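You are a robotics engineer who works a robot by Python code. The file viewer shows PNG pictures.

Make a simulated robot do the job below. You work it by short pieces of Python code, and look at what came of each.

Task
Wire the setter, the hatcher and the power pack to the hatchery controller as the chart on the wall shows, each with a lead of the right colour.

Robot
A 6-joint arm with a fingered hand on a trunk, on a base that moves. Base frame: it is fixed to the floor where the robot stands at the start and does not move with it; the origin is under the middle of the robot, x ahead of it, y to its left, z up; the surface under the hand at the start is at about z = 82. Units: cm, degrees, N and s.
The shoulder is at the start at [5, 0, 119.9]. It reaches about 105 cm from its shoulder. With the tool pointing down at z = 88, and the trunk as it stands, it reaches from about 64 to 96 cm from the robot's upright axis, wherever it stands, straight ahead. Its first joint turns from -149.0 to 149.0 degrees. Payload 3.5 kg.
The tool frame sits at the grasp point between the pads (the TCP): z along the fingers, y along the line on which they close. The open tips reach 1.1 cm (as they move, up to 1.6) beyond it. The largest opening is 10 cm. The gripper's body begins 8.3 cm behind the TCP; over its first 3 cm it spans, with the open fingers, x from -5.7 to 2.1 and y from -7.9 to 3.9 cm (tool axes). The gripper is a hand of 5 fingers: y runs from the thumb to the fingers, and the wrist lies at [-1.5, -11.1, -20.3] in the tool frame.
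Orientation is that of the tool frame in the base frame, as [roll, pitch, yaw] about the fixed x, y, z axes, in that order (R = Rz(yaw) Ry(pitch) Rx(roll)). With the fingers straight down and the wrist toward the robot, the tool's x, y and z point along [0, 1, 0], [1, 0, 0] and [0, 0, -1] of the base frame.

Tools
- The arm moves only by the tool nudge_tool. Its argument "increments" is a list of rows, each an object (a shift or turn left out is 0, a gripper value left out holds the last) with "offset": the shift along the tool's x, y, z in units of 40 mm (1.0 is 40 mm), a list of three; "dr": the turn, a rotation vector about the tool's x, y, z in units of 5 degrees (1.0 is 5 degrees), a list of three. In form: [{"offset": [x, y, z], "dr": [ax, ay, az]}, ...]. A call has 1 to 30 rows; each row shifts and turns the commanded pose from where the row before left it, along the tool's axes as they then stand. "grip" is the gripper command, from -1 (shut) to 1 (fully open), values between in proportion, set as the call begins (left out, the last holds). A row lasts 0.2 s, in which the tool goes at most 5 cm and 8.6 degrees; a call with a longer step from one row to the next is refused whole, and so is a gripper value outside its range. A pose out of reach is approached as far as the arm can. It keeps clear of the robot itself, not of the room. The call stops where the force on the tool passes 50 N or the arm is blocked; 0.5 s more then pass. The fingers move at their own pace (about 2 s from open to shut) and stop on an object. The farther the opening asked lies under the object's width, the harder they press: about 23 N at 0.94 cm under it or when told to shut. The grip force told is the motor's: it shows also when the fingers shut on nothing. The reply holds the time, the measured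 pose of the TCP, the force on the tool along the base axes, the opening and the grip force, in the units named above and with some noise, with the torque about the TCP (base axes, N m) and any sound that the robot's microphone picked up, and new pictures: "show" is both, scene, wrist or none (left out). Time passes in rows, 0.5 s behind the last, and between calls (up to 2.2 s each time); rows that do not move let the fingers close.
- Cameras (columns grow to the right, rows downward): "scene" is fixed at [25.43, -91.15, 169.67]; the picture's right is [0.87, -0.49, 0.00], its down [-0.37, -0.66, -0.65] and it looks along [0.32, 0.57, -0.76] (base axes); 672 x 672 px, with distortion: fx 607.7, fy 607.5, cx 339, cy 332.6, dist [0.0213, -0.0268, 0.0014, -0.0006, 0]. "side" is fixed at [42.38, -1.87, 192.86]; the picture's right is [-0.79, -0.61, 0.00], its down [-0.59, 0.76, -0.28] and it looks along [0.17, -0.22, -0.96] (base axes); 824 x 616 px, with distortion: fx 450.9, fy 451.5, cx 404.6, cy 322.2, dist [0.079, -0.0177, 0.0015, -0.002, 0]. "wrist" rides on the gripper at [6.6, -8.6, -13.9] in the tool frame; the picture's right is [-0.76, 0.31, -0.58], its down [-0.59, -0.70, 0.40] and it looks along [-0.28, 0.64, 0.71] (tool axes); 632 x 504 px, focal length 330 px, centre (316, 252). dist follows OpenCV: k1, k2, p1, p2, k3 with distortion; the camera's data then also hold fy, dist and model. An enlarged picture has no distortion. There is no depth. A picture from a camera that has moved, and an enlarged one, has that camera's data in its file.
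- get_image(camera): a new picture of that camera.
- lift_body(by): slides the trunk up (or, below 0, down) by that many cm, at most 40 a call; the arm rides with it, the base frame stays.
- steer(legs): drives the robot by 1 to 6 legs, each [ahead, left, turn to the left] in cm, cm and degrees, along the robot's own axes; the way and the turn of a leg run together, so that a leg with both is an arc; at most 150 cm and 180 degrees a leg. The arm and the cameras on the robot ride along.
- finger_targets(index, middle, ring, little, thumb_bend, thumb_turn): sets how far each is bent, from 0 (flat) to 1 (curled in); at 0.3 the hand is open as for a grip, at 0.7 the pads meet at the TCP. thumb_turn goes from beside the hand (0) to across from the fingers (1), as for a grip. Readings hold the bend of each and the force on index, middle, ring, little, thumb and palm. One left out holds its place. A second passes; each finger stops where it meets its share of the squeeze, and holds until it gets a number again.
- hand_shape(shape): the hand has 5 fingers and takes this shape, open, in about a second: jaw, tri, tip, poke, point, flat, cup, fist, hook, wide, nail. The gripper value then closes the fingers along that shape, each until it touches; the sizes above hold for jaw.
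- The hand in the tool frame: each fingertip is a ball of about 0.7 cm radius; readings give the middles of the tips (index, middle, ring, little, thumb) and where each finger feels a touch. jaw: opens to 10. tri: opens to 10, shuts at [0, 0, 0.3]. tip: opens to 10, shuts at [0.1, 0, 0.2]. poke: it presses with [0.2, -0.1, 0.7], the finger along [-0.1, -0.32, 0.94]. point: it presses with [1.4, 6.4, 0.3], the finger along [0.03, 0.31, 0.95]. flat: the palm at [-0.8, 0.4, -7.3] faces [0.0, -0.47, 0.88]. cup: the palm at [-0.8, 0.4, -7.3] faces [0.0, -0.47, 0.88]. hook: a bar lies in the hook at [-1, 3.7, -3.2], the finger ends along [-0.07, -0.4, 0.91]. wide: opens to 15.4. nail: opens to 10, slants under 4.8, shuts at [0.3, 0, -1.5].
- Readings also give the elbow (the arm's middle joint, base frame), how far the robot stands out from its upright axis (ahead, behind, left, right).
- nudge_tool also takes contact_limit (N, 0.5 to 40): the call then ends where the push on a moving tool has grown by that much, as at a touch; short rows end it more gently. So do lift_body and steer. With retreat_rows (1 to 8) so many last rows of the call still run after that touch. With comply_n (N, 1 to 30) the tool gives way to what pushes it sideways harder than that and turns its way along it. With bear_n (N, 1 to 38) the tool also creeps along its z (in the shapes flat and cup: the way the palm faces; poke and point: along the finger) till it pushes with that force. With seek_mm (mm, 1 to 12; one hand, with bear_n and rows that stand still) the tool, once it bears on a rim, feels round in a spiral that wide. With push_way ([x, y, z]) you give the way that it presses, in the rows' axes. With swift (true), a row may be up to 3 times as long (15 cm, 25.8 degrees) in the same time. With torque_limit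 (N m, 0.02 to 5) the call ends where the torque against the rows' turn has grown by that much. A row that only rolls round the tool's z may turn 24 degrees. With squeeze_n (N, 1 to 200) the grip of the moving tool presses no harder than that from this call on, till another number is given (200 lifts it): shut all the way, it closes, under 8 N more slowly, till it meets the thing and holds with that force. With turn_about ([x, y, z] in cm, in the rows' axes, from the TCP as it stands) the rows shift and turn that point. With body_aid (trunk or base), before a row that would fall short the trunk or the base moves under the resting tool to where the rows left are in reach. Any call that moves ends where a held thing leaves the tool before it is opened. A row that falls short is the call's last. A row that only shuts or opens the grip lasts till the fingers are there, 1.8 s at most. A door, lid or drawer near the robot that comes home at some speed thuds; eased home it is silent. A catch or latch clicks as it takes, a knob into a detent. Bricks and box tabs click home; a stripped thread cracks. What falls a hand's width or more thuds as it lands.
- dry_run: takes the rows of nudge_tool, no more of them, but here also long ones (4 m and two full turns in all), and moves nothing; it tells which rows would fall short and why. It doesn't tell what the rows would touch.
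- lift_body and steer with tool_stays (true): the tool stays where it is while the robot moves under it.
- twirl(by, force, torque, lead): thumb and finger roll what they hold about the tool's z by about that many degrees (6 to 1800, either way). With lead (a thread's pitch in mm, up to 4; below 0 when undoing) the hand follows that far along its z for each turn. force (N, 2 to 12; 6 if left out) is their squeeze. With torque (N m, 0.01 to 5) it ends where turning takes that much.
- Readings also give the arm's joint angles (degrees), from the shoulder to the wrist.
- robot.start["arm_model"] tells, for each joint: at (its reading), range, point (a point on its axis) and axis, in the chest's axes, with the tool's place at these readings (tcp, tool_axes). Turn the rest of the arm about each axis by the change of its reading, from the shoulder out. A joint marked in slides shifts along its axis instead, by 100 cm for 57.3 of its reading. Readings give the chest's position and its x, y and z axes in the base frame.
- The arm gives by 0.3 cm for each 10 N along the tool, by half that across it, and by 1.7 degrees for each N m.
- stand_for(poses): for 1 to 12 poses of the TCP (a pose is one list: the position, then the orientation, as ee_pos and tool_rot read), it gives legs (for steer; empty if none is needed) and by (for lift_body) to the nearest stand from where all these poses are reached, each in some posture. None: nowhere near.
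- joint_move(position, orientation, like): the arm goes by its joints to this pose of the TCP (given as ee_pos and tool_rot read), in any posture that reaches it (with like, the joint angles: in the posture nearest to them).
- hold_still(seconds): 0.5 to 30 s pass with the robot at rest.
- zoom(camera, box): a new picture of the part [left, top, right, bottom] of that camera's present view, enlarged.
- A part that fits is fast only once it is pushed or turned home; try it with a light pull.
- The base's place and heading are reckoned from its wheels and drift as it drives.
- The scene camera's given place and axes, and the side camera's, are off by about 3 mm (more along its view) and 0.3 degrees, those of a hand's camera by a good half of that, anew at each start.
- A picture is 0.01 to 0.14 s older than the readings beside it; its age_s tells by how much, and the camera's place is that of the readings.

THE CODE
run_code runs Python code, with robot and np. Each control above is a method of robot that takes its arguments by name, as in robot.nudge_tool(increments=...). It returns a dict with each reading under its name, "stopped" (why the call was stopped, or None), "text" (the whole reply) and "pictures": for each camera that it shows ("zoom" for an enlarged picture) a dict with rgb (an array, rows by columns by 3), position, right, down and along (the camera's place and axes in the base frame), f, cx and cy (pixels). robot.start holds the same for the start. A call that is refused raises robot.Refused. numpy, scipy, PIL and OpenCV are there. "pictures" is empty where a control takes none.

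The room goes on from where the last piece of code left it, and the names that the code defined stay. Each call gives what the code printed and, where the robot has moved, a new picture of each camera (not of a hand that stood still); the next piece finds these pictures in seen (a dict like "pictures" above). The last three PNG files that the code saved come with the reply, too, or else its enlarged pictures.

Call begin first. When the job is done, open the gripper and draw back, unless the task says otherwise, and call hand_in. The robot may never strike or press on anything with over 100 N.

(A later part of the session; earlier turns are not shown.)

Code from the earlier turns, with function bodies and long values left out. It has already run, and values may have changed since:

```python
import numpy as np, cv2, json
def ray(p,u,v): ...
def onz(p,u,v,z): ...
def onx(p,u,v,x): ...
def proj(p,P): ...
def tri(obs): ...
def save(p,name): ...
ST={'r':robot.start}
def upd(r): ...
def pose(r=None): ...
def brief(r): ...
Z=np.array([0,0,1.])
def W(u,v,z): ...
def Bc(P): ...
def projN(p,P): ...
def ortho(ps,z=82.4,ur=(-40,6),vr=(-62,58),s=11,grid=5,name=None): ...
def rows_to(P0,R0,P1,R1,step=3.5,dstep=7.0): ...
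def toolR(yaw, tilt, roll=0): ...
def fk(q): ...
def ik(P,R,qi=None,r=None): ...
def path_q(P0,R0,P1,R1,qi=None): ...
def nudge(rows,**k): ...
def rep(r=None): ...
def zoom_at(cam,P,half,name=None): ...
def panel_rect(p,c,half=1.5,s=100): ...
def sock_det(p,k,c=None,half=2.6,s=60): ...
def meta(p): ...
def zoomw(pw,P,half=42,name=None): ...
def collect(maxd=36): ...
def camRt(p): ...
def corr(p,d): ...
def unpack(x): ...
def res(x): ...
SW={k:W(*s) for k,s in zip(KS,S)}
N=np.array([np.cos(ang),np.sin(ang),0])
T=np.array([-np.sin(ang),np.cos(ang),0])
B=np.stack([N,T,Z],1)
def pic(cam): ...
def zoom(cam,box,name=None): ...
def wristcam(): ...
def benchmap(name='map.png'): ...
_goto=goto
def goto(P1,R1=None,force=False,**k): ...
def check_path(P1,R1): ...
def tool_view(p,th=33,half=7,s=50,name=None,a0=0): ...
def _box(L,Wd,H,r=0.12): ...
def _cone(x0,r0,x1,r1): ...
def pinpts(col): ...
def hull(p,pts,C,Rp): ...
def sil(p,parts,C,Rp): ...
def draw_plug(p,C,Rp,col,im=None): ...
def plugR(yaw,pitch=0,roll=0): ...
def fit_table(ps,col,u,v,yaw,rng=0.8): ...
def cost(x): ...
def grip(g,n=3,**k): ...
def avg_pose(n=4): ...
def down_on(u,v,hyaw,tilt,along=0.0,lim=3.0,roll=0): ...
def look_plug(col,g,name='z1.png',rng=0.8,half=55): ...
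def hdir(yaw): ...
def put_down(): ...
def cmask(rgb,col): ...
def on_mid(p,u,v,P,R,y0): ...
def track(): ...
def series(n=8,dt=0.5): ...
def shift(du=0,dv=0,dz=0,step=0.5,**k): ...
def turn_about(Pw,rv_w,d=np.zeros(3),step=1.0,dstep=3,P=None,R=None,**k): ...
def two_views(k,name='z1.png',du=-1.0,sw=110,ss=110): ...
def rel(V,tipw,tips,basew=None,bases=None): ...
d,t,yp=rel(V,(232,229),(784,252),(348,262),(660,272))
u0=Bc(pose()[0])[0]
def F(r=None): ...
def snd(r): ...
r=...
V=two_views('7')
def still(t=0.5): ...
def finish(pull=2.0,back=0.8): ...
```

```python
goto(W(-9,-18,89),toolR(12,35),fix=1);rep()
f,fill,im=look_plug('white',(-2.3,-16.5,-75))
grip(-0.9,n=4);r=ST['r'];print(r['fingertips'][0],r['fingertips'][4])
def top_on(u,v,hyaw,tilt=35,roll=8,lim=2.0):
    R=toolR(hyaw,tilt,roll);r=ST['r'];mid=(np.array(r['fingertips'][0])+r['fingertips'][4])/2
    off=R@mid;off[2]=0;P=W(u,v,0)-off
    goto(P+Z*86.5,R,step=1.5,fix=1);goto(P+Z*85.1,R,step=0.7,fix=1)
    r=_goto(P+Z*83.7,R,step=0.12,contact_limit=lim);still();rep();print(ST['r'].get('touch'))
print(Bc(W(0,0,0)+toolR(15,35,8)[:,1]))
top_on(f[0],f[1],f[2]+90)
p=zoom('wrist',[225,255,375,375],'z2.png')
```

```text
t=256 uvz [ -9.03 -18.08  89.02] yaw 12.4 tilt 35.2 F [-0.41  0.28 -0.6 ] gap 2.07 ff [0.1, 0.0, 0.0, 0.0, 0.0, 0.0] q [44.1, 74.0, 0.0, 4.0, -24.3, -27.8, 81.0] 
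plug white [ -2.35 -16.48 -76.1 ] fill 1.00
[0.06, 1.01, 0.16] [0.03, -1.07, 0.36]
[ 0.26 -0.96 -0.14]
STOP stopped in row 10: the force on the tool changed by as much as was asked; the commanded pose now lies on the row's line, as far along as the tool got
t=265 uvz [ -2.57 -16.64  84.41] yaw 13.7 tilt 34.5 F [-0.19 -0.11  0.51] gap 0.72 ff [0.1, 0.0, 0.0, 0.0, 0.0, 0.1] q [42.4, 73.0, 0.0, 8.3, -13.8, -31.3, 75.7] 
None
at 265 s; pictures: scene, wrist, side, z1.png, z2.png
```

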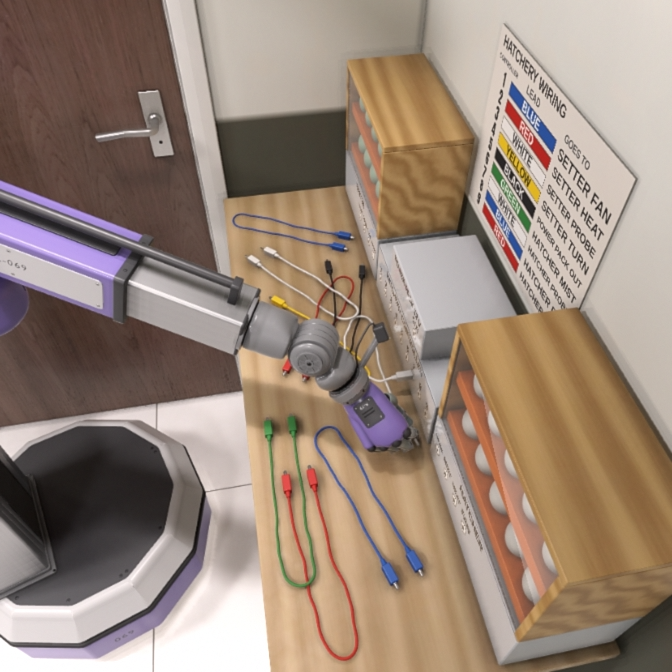

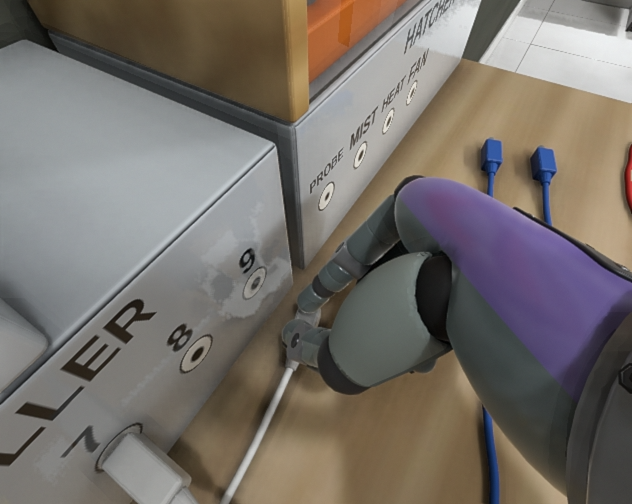

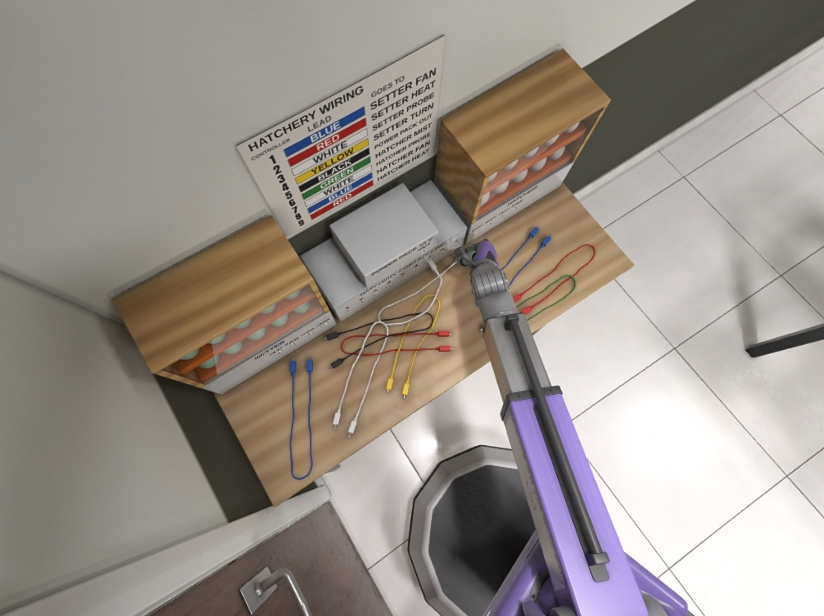

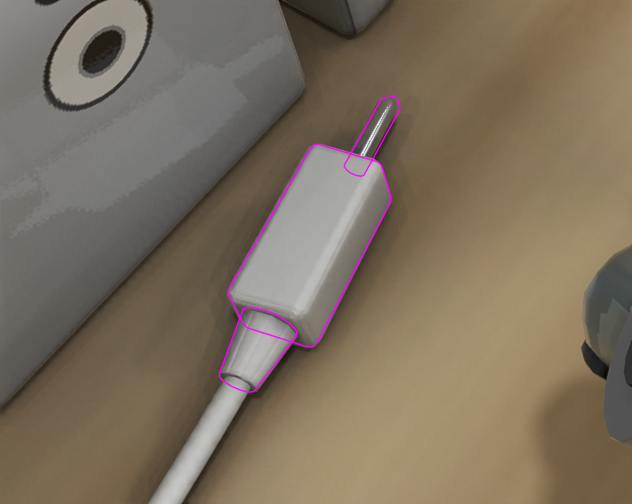

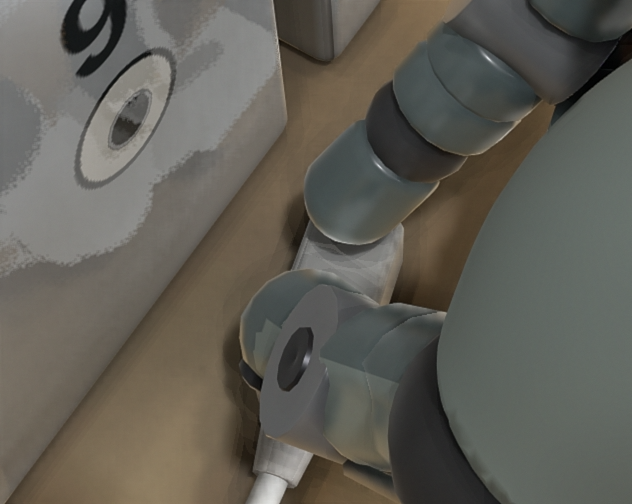

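```python
def press_to(Fz=2.0):
    for i in range(6):
        if F()[2]>Fz: break
        shift(dz=-0.06,step=0.06);still();print(F(),ST['r']['finger forces'],ST['r'].get('touch'))
press_to(1.8)
for i in range(3):
    shift(du=-2,dv=-0.5,step=0.25);print(F(),ST['r']['finger forces'])
p=zoom('wrist',[225,255,375,375],'z2.png')
shift(dz=4.5,step=1);shift(du=-4,step=2);grip(-0.56);rep()
```

```text
[-0.11 -0.54  1.64] [1.8, 0.0, 0.0, 0.1, 0.0, 0.1] [[-0.44, 1.36, 0.93], None, None, None, None]
[-0.05  0.16  3.15] [2.2, 0.0, 0.0, 0.0, 1.9, 0.0] [[-0.38, 1.2, 0.89], None, None, None, [-0.45, -1.11, 1.15]]
[-0.44 -0.57  0.2 ] [0.0, 0.0, 0.0, 0.0, 0.0, 0.0]
[-0.51  0.25  0.8 ] [0.0, 0.0, 0.1, 0.0, 0.0, 0.0]
[ 0.13 -0.38  1.1 ] [0.0, 0.0, 0.0, 0.0, 0.0, 0.0]
t=279 uvz [-12.38 -18.09  88.8 ] yaw 13.8 tilt 34.5 F [0.03 0.12 0.1 ] gap 2.05 ff [0.0, 0.1, 0.1, 0.1, 0.0, 0.1] q [48.2, 74.9, 0.0, 3.1, -6.0, -32.2, 64.6]
at 279 s; pictures: scene, wrist, side, z2.png
```

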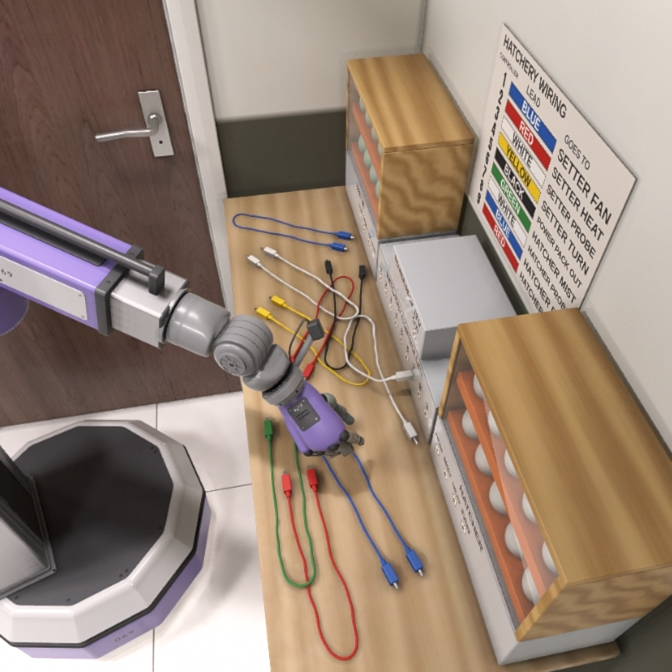

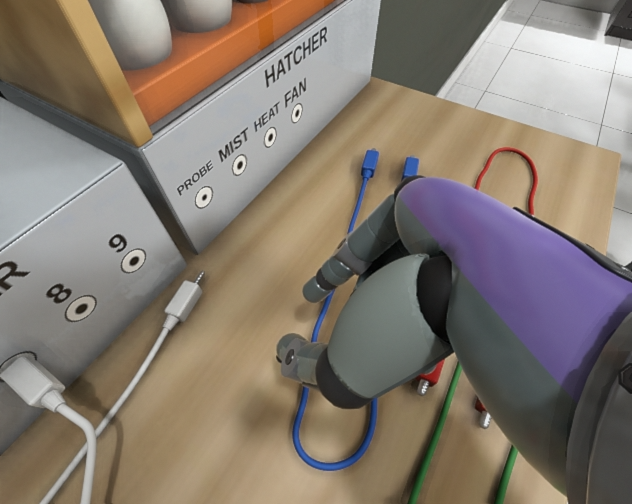

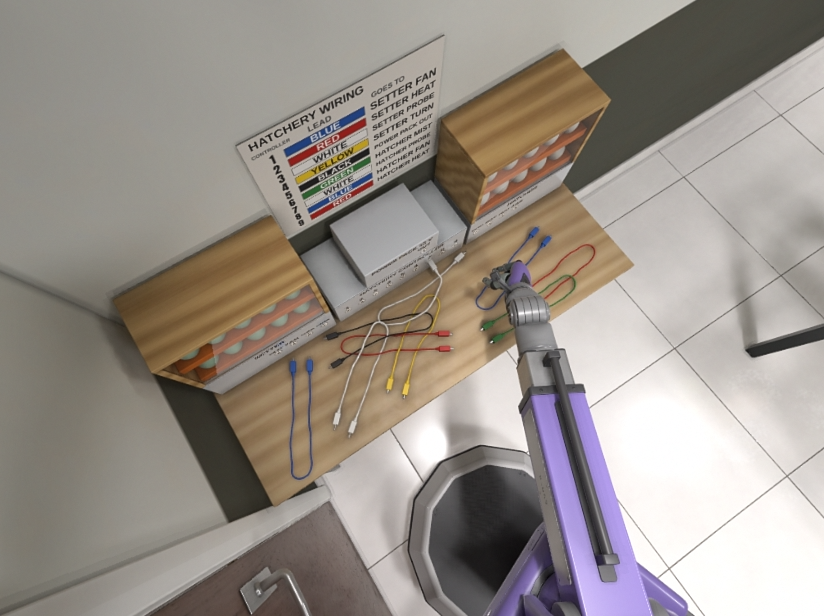

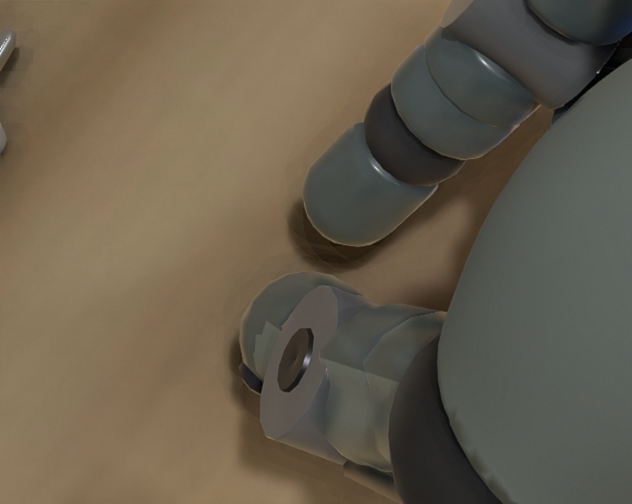

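```python
f,fill,im=look_plug('white',(-2.5,-16.3,-75))
r=grip(0.0,n=4);th_=np.array(r['fingertips'][4]);print(r['fingertips'][0],th_)
R=toolR(0,32)
tb=W(-1.05,f[1]+1.0,0);off=R@th_;P=tb-off*[1,1,0]
print('thumb off',off@B)
goto(P+Z*87.5-N*2,R,step=2,fix=1);goto(P+Z*85.2-N*0.1,R,step=0.8,fix=2);rep()
r=_goto(P+Z*83.35,R,step=0.12,contact_limit=2.0);still();rep();print(ST['r'].get('touch'))
p=zoom('wrist',[205,275,375,410],'z2.png')
```

```text
plug white [ -2.3  -16.38 -79.22] fill 1.00
[0.04, 3.08, 0.38] [-0.02 -3.31  0.33]
thumb off [ 0.16  3.31 -0.29]
t=285 uvz [ -1.18 -18.54  85.15] yaw 0.1 tilt 31.7 F [-0.35 -0.22  0.4 ] gap 4.72 ff [0.0, 0.0, 0.0, 0.1, 0.1, 0.0] q [38.0, 73.7, 0.0, 9.5, -41.0, -40.1, 105.6] 
t=289 uvz [ -1.38 -18.96  83.54] yaw 0.2 tilt 32.2 F [-0.04  0.05  0.07] gap 4.71 ff [0.1, 0.1, 0.0, 0.0, 0.2, 0.1] q [38.1, 72.0, 0.0, 9.7, -43.3, -38.5, 107.9] 
None
at 289 s; pictures: scene, wrist, side, z1.png, z2.png
```

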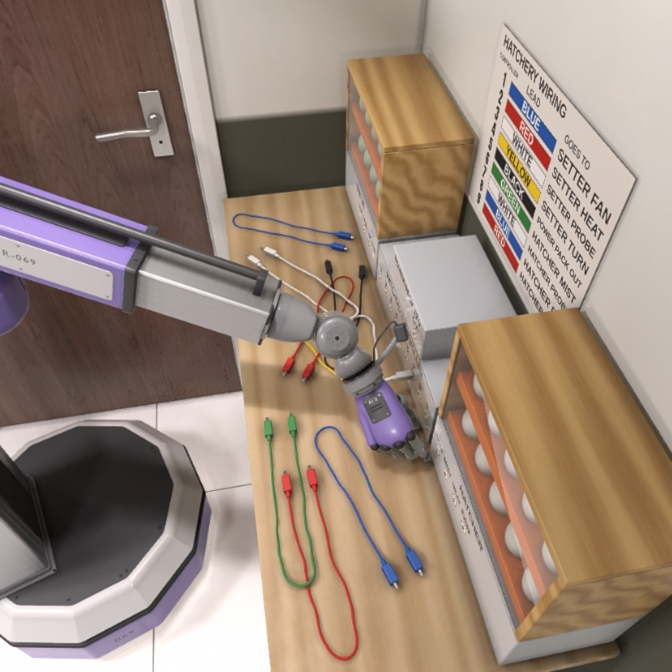

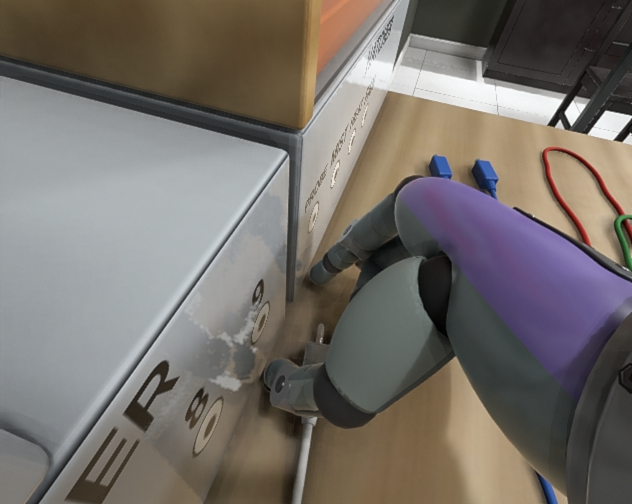

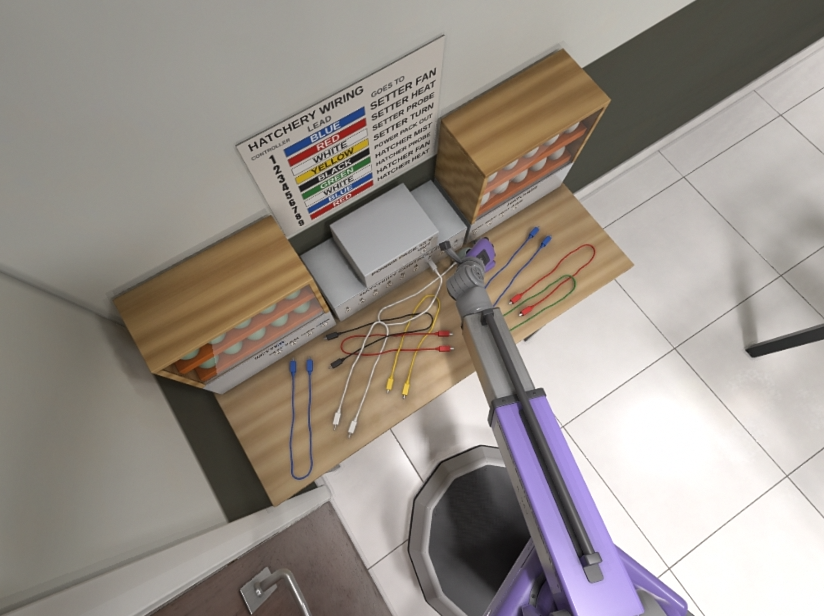

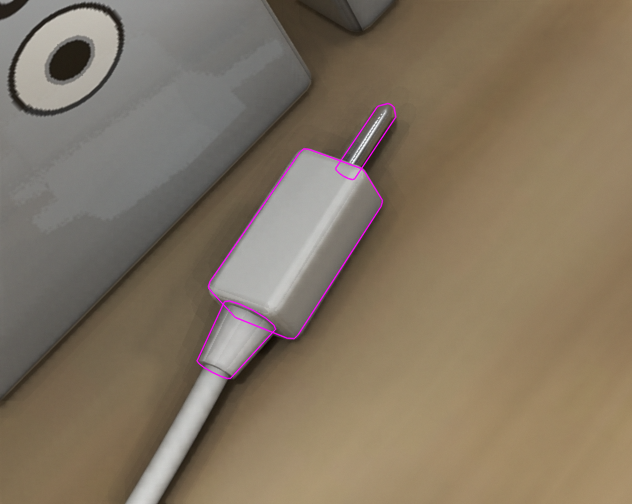

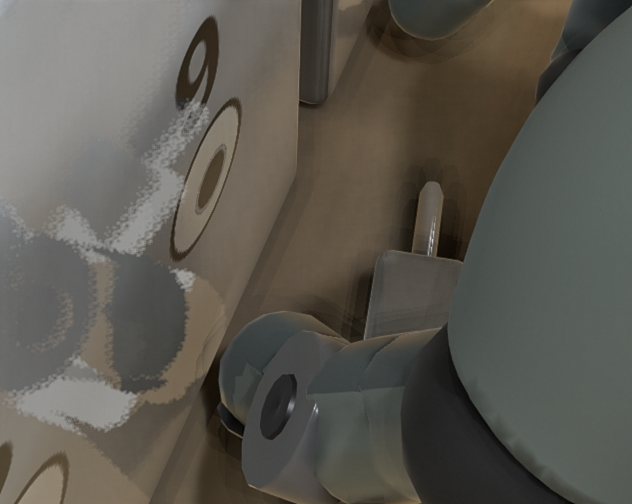

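```python
shift(dz=-0.12,step=0.06)
shift(du=-7,dv=0.3,step=0.3,contact_limit=5);rep()
p=zoom('wrist',[225,285,395,420],'z2.png')
shift(du=0.5,dz=1.0,step=0.5);shift(dz=3.5,step=1);grip(-0.56)
goto(W(-14,-18,89),toolR(15,32));rep()
```

```text
t=295 uvz [ -8.3  -18.61  83.39] yaw 0.2 tilt 32.2 F [-0.38  0.19  0.8 ] gap 4.72 ff [0.0, 0.1, 0.0, 0.1, 0.1, 0.0] q [40.2, 69.9, 0.0, 6.1, -43.9, -35.6, 107.9] 
t=300 uvz [-14.08 -17.99  89.03] yaw 14.9 tilt 32.1 F [-0.13  0.38 -0.4 ] gap 2.19 ff [0.0, 0.1, 0.0, 0.0, 0.1, 0.1] q [46.7, 73.5, 0.0, 1.8, -19.1, -27.9, 71.3]
at 300 s; pictures: scene, wrist, side, z2.png
```

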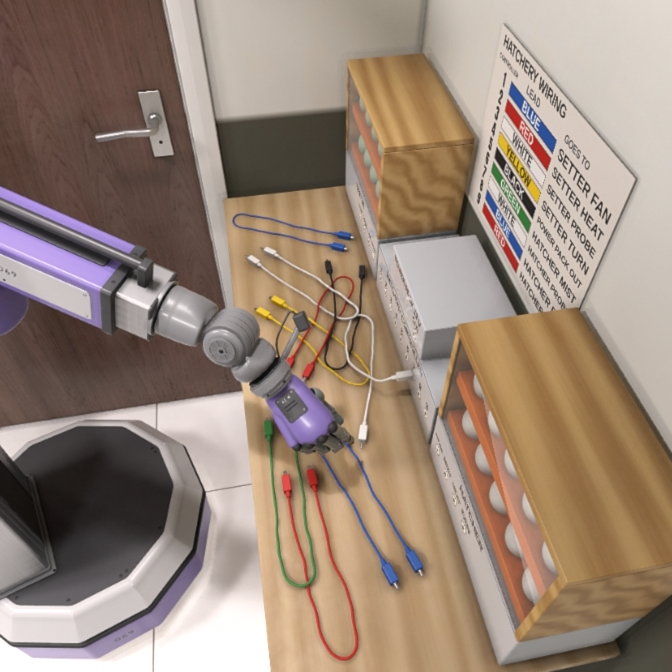

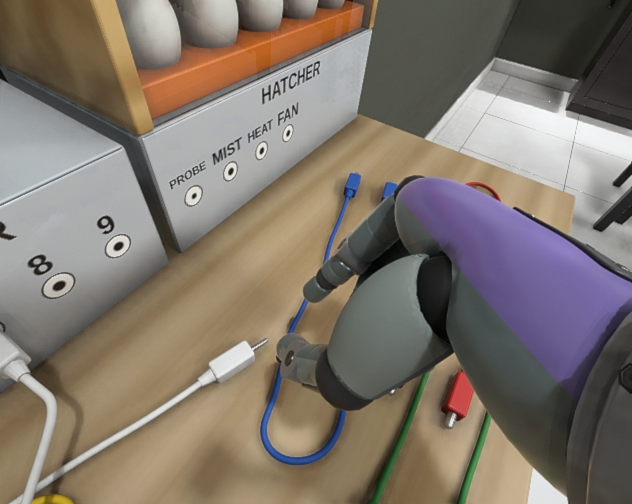

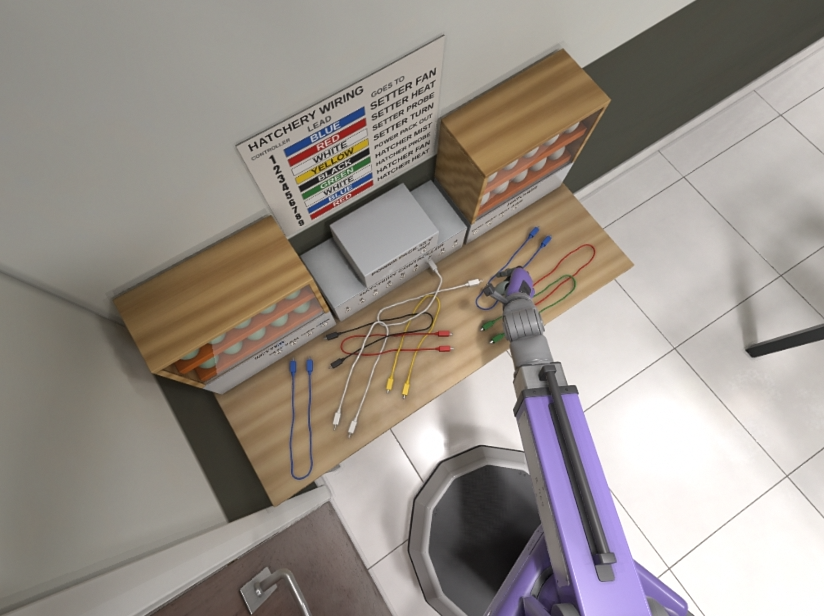

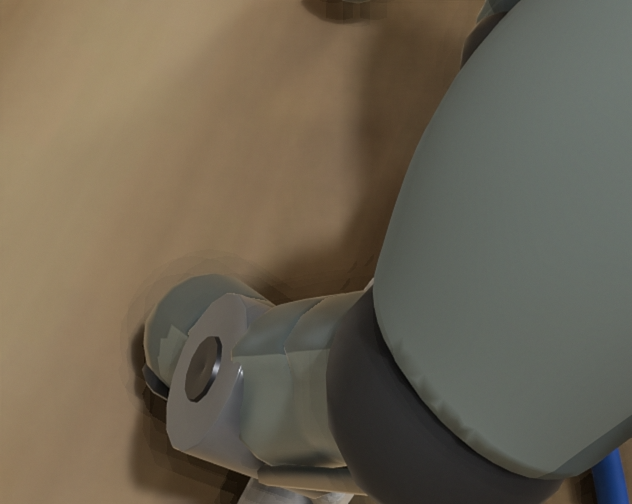

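```python
def guess(p,rear,front):
    a=Bc(onz(p,*rear,82.7));b=Bc(onz(p,*front,82.7));c=(a+b)/2
    return (c[0],c[1],np.degrees(np.arctan2(b[1]-a[1],b[0]-a[0])))
g=guess(wristcam(),(213,374),(252,349));print(np.array(g))
f,fill,im=look_plug('white',g);assert fill>0.9
def rev_move(f,path,tilt=-10,h=85.0):
    hy=(f[2]+180+90)%360-90
    goto(W(f[0],f[1],88),toolR(hy,tilt))
    down_on(f[0],f[1],hy,tilt)
    grip(-1,n=4,squeeze_n=12);rep();assert min(ST['r']['finger forces'][0],ST['r']['finger forces'][4])>1
    shift(dz=h-83.2,step=0.6)
    for w in path:
        goto(W(w[0],w[1],h),toolR(w[2],tilt),step=1.5,dstep=5);rep()
    put_down()
rev_move(f,[(-16,-20,110),(-18,-20,175),(-8.5,-20,190)])
goto(W(-14,-21,89),toolR(95,10));goto(W(-13.5,-20,88),toolR(0,35),fix=1);rep()
f,fill,im=look_plug('white',(-8.5,-19.6,10),rng=1.2,name='z2.png')
```

```text
[ -10.05  -15.43 -108.92]
plug white [ -10.14  -15.36 -110.07] fill 1.00
STOP stopped in row 8: the force on the tool changed by as much as was asked; the commanded pose now lies on the row's line, as far along as the tool got
t=308 uvz [-10.04 -15.36  83.26] yaw 70.2 tilt -9.9 F [-0.    0.32  0.1 ] gap 2.2 ff [0.0, 0.0, 0.0, 0.0, 0.0, 0.1] q [42.2, 73.9, 0.0, 6.2, -9.5, -36.5, -1.2] stopped in row 8: the force on the tool changed by as much as was asked; the commanded pose now lies on the row's line, as far along as the tool got
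err [ 0.09 -0.  ] touch None
t=310 uvz [-10.04 -15.36  83.26] yaw 70.2 tilt -9.9 F [0.12 0.25 0.23] gap 0.79 ff [11.2, 0.0, 0.1, 0.0, 11.2, 0.1] q [42.2, 73.9, 0.0, 6.2, -9.5, -36.4, -1.2] 
t=313 uvz [-16.06 -20.05  85.02] yaw 110.1 tilt -10.2 F [ 0.41  0.03 -0.1 ] gap 0.95 ff [10.8, 0.0, 0.0, 0.0, 10.7, 0.0] q [56.6, 75.6, 0.0, 6.0, 33.7, -51.7, -77.0] 
t=316 uvz [-18.07 -19.99  84.99] yaw 175.1 tilt -10.3 F [ 0.79 -0.79  0.3 ] gap 0.74 ff [10.8, 0.1, 0.1, 0.0, 10.7, 0.1] q [59.4, 77.7, 0.0, 11.8, 34.9, -93.8, -131.9] 
t=318 uvz [ -8.35 -20.05  84.96] yaw -170.1 tilt -9.6 F [-0.98 -0.23 -0.2 ] gap 0.78 ff [11.4, 0.1, 0.0, 0.0, 11.1, 0.0] q [53.5, 79.4, 0.0, 17.6, 32.0, -100.2, -138.1] 
STOP stopped in row 7: the force on the tool changed by as much as was asked; the commanded pose now lies on the row's line, as far along as the tool got
t=321 uvz [ -8.68 -20.07  83.3 ] yaw -170.1 tilt -9.7 F [-0.32  0.31  0.3 ] gap 0.79 ff [11.7, 0.0, 0.0, 0.0, 11.6, 0.0] q [53.6, 78.1, 0.0, 17.7, 31.9, -99.1, -138.8] stopped in row 7: the force on the tool changed by as much as was asked; the commanded pose now lies on the row's line, as far along as the tool got
STOP stopped in row 4: the held thing left the tool; the commanded pose is now the measured one
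t=331 uvz [-13.37 -20.11  88.16] yaw -0.3 tilt 35.0 F [-0.67  0.41 -1.2 ] gap 2.11 ff [0.0, 0.0, 0.0, 0.1, 0.0, 0.0] q [44.2, 72.4, 0.0, 2.9, -39.9, -33.1, 103.0] 
plug white [-10.65 -19.    48.53] fill 0.63
at 331 s; pictures: scene, wrist, side, z1.png, z2.png
```

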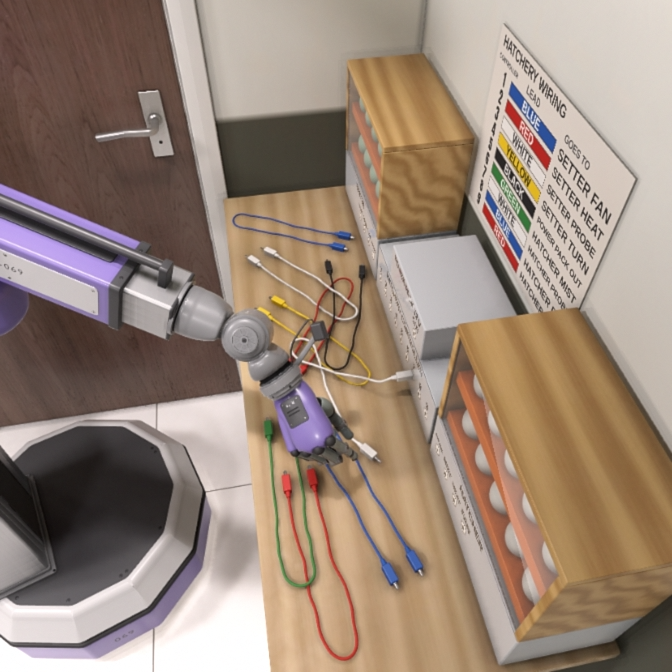

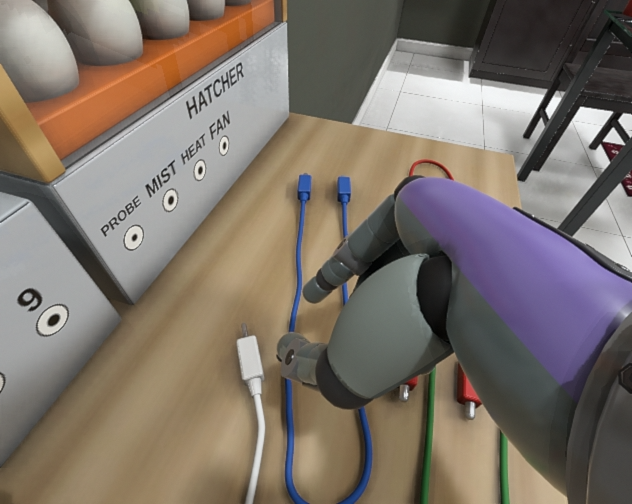

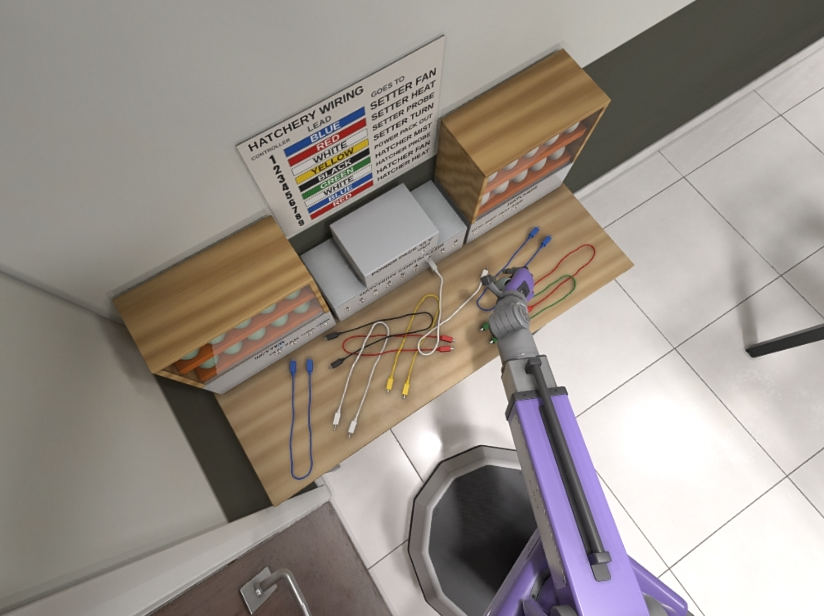

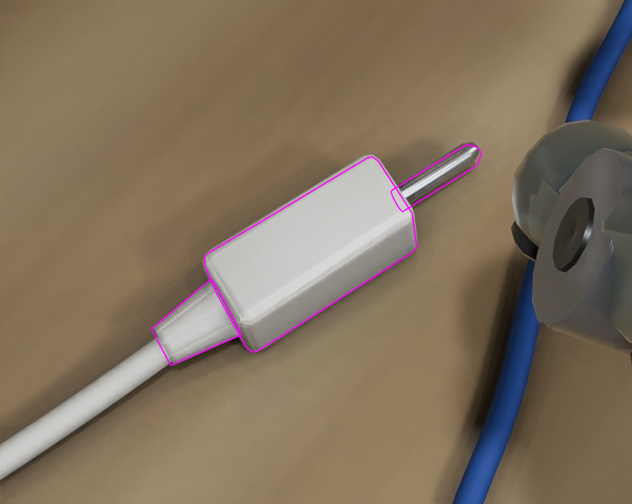

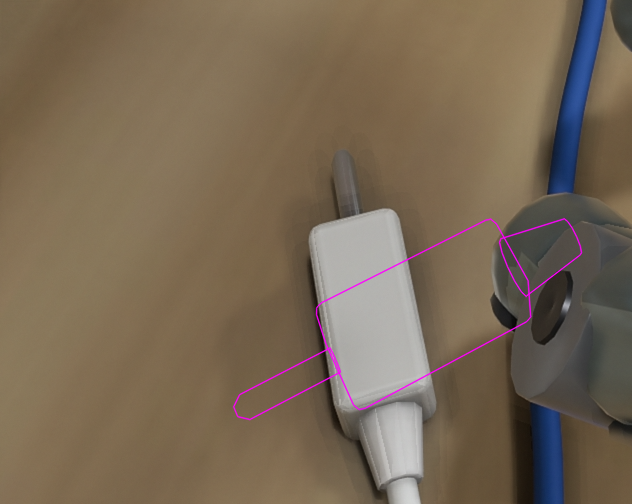

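```python
def put_down():
    P,R=pose();P1=P.copy();P1[2]=83.9
    if P[2]>84.1: _goto(P1,R,step=0.7)
    P1[2]=82.9;_goto(P1,R,step=0.15,contact_limit=2.5);rep()
    grip(-0.1,n=5);P,R=pose();goto(P+Z*4.5,R,step=1.0);grip(-0.56)
g=guess(wristcam(),(252,377),(246,338));print(np.array(g))
f,fill,im=look_plug('white',g,name='z2.png');assert fill>0.9
NOMT=np.array([2.1,0.12,2.45])
def pick_fwd(f,tilt=35,along=-0.2,hyaw=None):
    hy=f[2] if hyaw is None else hyaw
    goto(W(f[0],f[1],87.5),toolR(hy,tilt))
    down_on(f[0],f[1],hy,tilt,along=along)
    r=grip(-1,n=6,squeeze_n=200);rep();print(r['fingertips'][0],r['fingertips'][4],r.get('touch'))
    assert min(r['finger forces'][0],r['finger forces'][4])>3
    shift(dz=2.0,step=0.6)
def present(k,tilt=37,du=-1.3,L=1.4):
    R=toolR(0,tilt);tipT=NOMT+(L-1.4)*np.array([0.82,0,0.57])
    P=SW[k]+N*du-R@tipT
    goto(P-N*2.0,R,step=1.5,dstep=5);goto(P,R,step=0.7,fix=1);still(2.0);rep()
    return two_views(k,du=-1.3)
pick_fwd(f)
V=present('h_probe')
```

```text
[ -9.53 -19.06 -56.66]
plug white [-10.   -18.66 -55.68] fill 1.00
STOP stopped in row 10: the force on the tool changed by as much as was asked; the commanded pose now lies on the row's line, as far along as the tool got
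t=339 uvz [-10.24 -18.32  83.2 ] yaw -55.5 tilt 35.0 F [-0.57  0.44  1.  ] gap 2.19 ff [0.0, 0.0, 0.1, 0.0, 1.4, 0.0] q [31.2, 72.2, 0.0, 11.7, -49.5, -82.8, 156.3] stopped in row 10: the force on the tool changed by as much as was asked; the commanded pose now lies on the row's line, as far along as the tool got
err [ 0. -0.] touch [None, None, None, None, [-0.52, -2.03, 1.1]]
t=341 uvz [-10.19 -18.38  83.19] yaw -55.5 tilt 35.0 F [0.15 0.18 1.47] gap 0.73 ff [10.0, 0.0, 0.1, 0.0, 10.8, 0.0] q [31.3, 72.2, 0.0, 11.7, -49.5, -82.8, 156.3] 
[0.16, 1.2, 0.39] [0.13, -1.01, 0.29] [[0.05, 0.8, 0.27], None, None, None, [0.02, -0.55, 0.34]]
t=349 uvz [ -4.23 -22.5   87.22] yaw -0.1 tilt 37.1 F [ 0.01  0.   -0.08] gap 1.62 ff [8.3, 0.0, 0.1, 0.0, 8.3, 0.0] q [42.7, 73.6, 0.0, 7.9, -41.0, -33.3, 105.5] 
socket px [147.83 222.39] [870.35 230.3 ] 0.91 0.73 tri [-0.05 -0.01 -0.04]
at 349 s; pictures: scene, wrist, side, z2.png, z1.png
```

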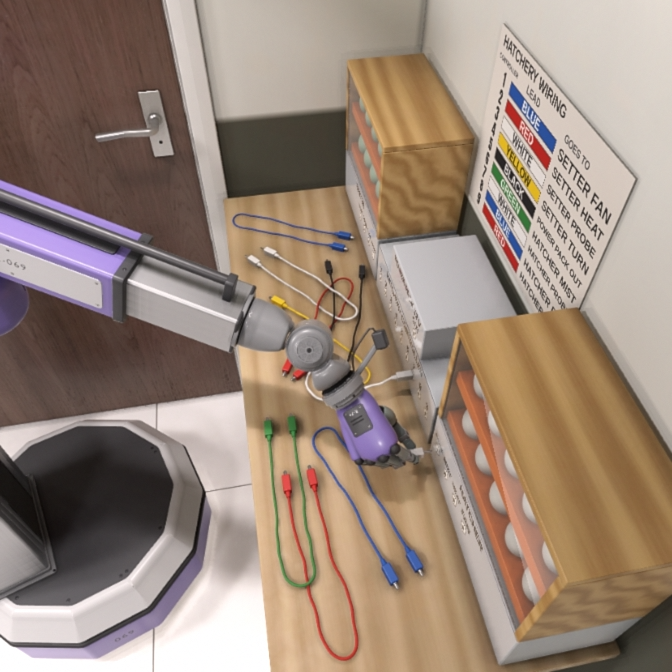

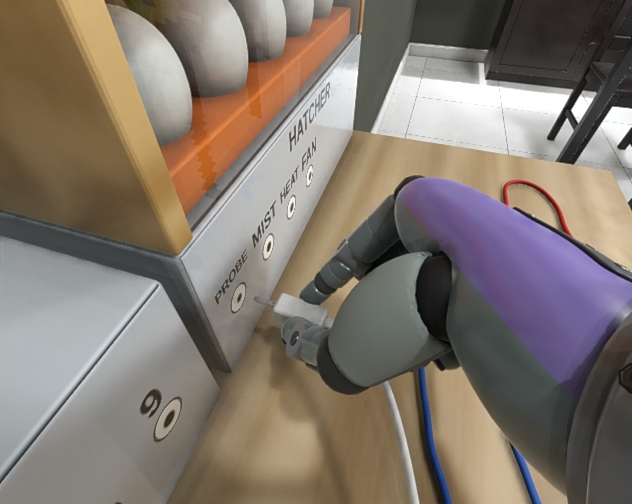

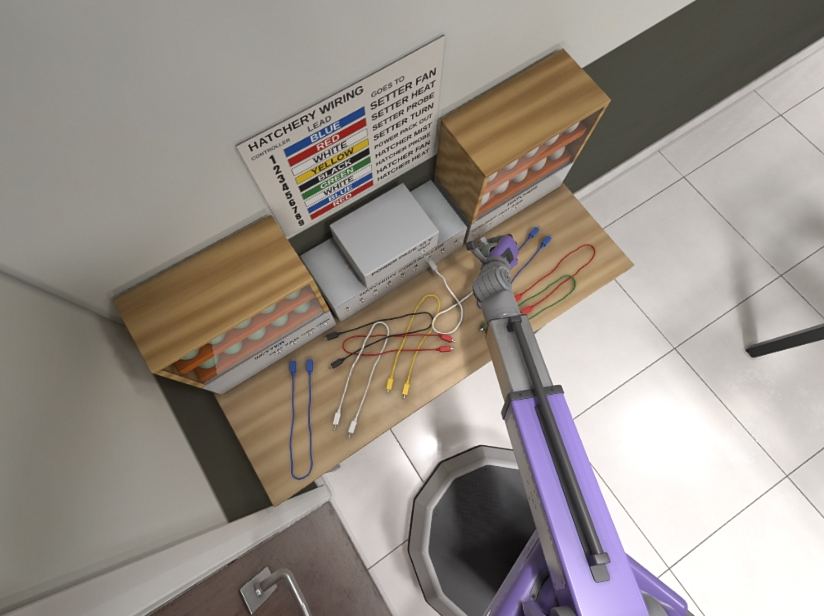

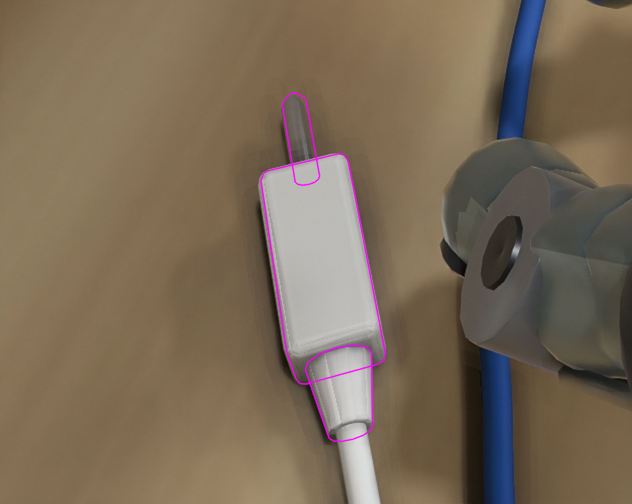

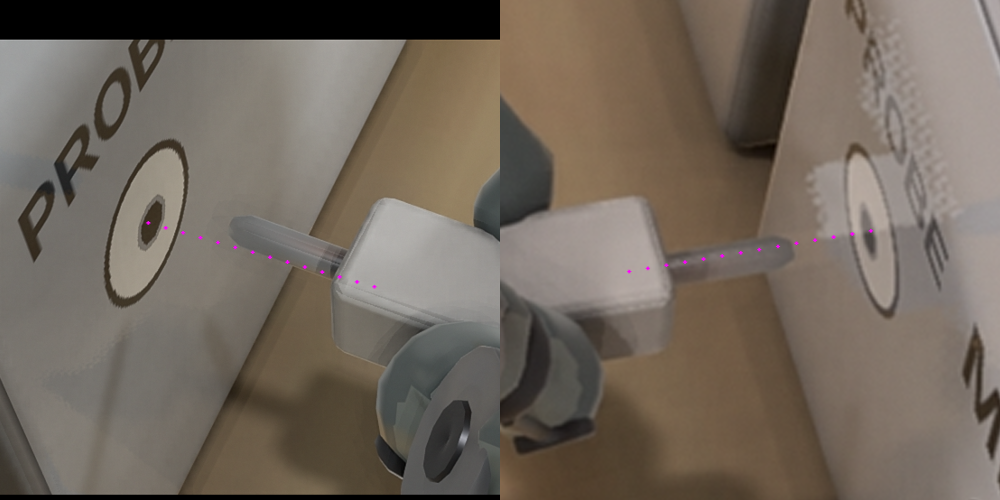

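```python
def align(V,tipw,tips,basew=None,bases=None,sw=None,ss=None,rot=True):
    if sw: V[0]['sock']=np.array(sw,float);V[1]['sock']=np.array([ss[0]-500,ss[1]],float)
    d,t,yp=rel(V,tipw,tips,basew,bases)
    P,R=pose();rv=np.zeros(3)
    if rot and abs(yp[0])>3: rv-=Z*yp[0]*0.8
    if rot and abs(yp[1])>3: rv+=T*yp[1]*0.8
    turn_about(t,rv,B@np.array([0,-d[1],-d[2]]),step=0.5)
    return -d[0]
def insert(dist,L=1.4,fmax=20):
    u0=Bc(avg_pose(2)[0])[0]
    r=shift(du=dist+0.45,step=0.1,contact_limit=5);still();went=Bc(avg_pose(2)[0])[0]-u0
    print('entry: in by %.2f'%(went-dist),F(),r['stopped'] and 'stopped')
    if went-dist<0.15: return False
    log=[];ok=False
    for i in range(16):
        r=shift(du=0.17,step=0.085);s=snd(r);r=still();s+=snd(r)
        log.append((round(float(Bc(pose()[0])[0]-u0-dist),2),round(float(F()[0]),1)))
        if s: log.append(s);ok=ok or any('snap' in x for x in s)
        if ok and F()[0]<-9: break
        if F()[0]<-fmax: break
    print(log,'F',F());return ok
dist=align(V,(230,228),(795,249),(345,265),(668,269),(152,221),(869,235))
ok=insert(dist)
V=two_views('h_probe')
if ok:
    finish();goto(W(-12,-30,93),toolR(20,30));benchmap()
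```

```text
tip-socket [-0.86 -0.09  0.14] e [0.08, 0.08] len 1.33 yaw -1.7 pitch 1.1 e [0.06, 0.06]
entry: in by 0.29 [-1.25  0.03  0.24] None
[(0.47, -2.5), (0.66, -3.9), (0.64, -4.5), (0.82, -5.7), (0.97, -7.2), (1.02, -9.1), (1.09, -10.6), (1.32, -9.3), (1.63, -9.6), ['heard: snap']] F [-9.62 -0.02  0.55]
socket px [189.74 198.03] [812.88 202.28] 0.22 0.19 tri [-0.39  0.03  0.72]
pull [(np.float64(-2.13), np.float64(-2.7)), (np.float64(-2.13), np.float64(2.2))]
rest F [-0.05  0.39  1.37]
[] [0.1, 0.0, 0.1, 0.0, 0.0, 0.0] 2.24
t=375 uvz [ -4.9  -22.45  91.81] yaw -0.2 tilt 37.1 F [ 0.19 -0.57 -0.4 ] gap 2.24 ff [0.0, 0.0, 0.0, 0.0, 0.1, 0.0] q [42.8, 77.6, 0.0, 6.9, -37.2, -36.3, 100.9]
at 376 s; pictures: scene, wrist, side, z1.png, map.png
```

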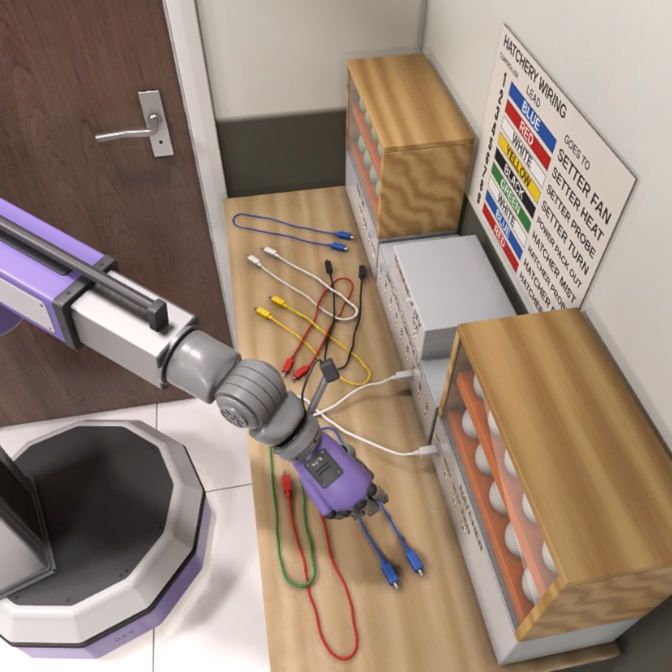

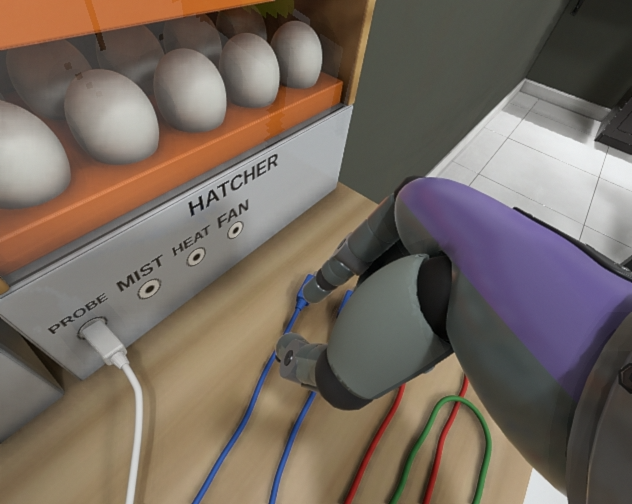

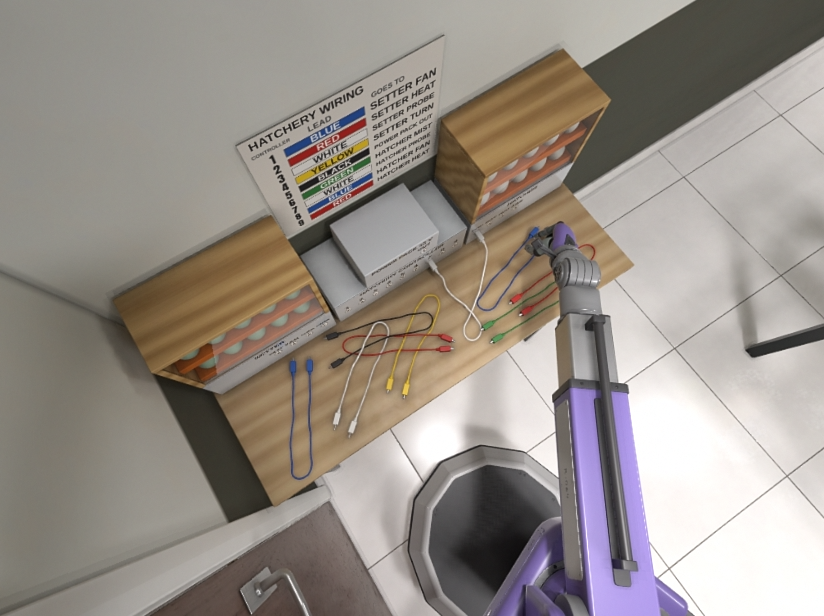

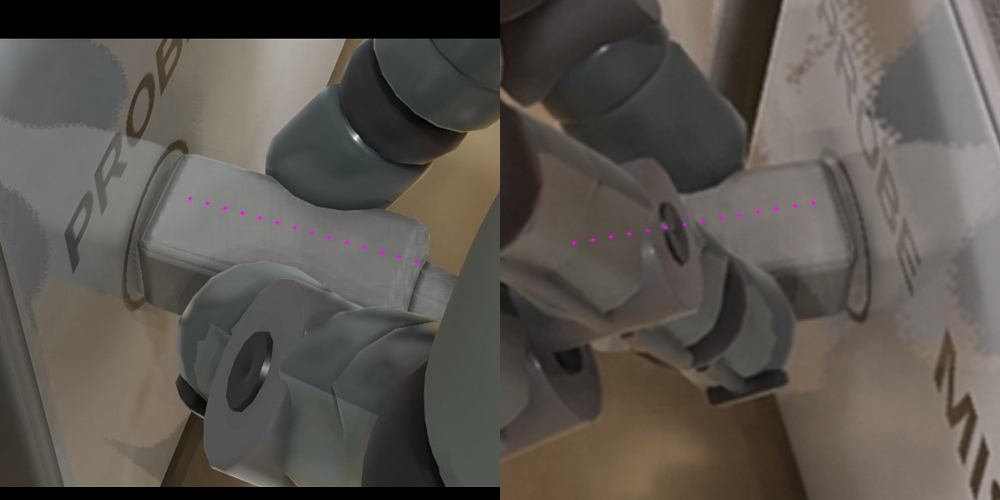

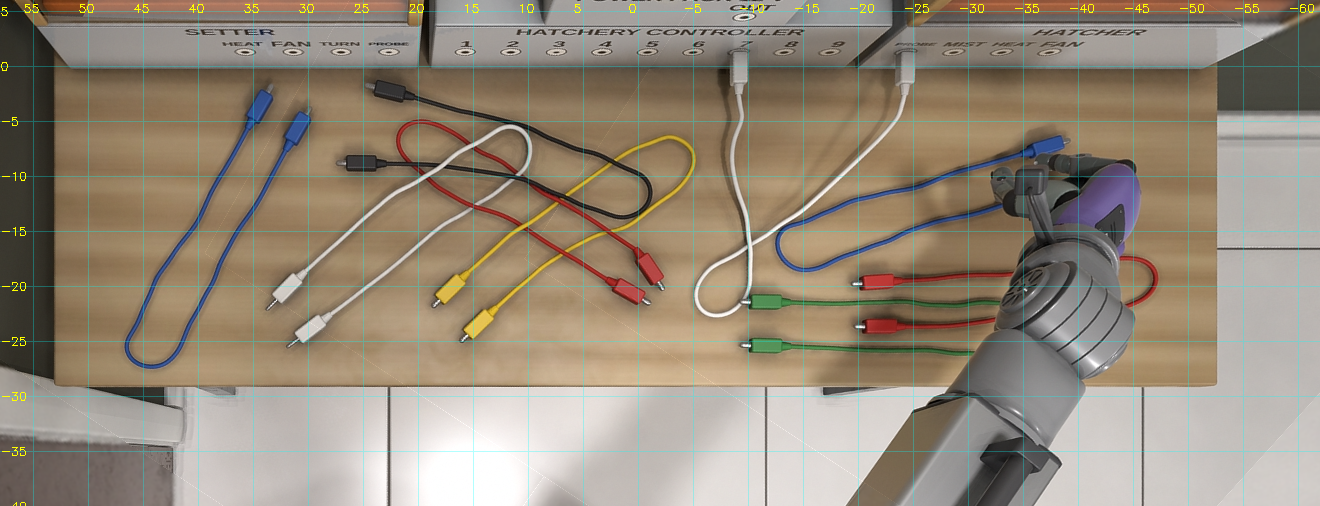

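```python
def clearance(P,R):
    out={}
    for n,pt,rad in [('wrist',[-1.5,-11.1,-20.3],4.5),('cam',[7.2,-9.3,-14.6],1.7),('flange',[-1.5,-7.2,-15.1],3.6),('thumb',[1.2,-3.5,-6],1.5),('idxMCP',[0.6,2.4,-7.2],0.9),('midPIP',[-1.2,2.8,-2.2],0.9),('ringPIP',[-2.9,2.5,-2.8],0.9),('litPIP',[-4.7,2.2,-4],0.9),('litMCP',[-4.9,1.5,-7.5],1.0)]:
        b=Bc(P+R@np.array(pt));dmin=99
        for (v0,v1,zt) in [(-52.3,-20.1,113.2),(20,52.3,113.2),(-19,19,92.4),(-10.1,10,100)]:
            dd=np.linalg.norm([max(0,-0.15-b[0]),max(0,v0-b[1],b[1]-v1),max(0,b[2]-zt)]);dmin=min(dmin,dd)
        out[n]=round(float(dmin-rad),1)
    k=min(out,key=out.get);return k,out[k]
def test(u,v,hy,tilt,roll=0,z=83.2,qi=None):
    P=W(u,v,z);R=toolR(hy,tilt,roll);P0,R0=pose()
    q=ik(P,R,qi) if qi is not None else path_q(P0,R0,P,R)[-1]
    print((u,v,hy,tilt,roll),clearance(P,R),q)
goto(W(-16,-36,88),toolR(-20,35),fix=1);rep()
fb,fill,im1=look_plug('blue',(-11.1,-38,-73),name=None)
fa,fill,im2=look_plug('blue',(-7.3,-37,-73),name=None)
save(np.hstack([im1,im2]),'z1.png')
test(*np.round(fb,1),35,10);test(*np.round(fb,1),38,12);test(*np.round(fa,1),42,15)
```

```text
t=378 uvz [-15.94 -35.92  88.01] yaw -19.9 tilt 34.9 F [-0.6   0.22 -1.2 ] gap 2.18 ff [0.0, 0.0, 0.0, 0.0, 0.1, 0.0] q [54.2, 74.7, 0.0, 7.3, -43.8, -41.1, 111.7] 
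plug blue [-11.14 -38.21 -74.24] fill 0.99
plug blue [ -7.35 -37.11 -73.85] fill 0.99
(np.float64(-11.1), np.float64(-38.2), np.float64(-74.2), 35, 10) ('wrist', 2.1) [ 47.86  75.48   0.    16.69 -42.27 -80.01 159.11]
(np.float64(-11.1), np.float64(-38.2), np.float64(-74.2), 38, 12) ('wrist', 2.7) [ 47.68  75.02  -0.    16.25 -43.39 -77.72 162.53]
(np.float64(-7.3), np.float64(-37.1), np.float64(-73.8), 42, 15) ('wrist', -0.0) [ 45.37  74.91   0.    17.21 -44.64 -76.19 168.24]
at 379 s; pictures: scene, wrist, side, z1.png
```

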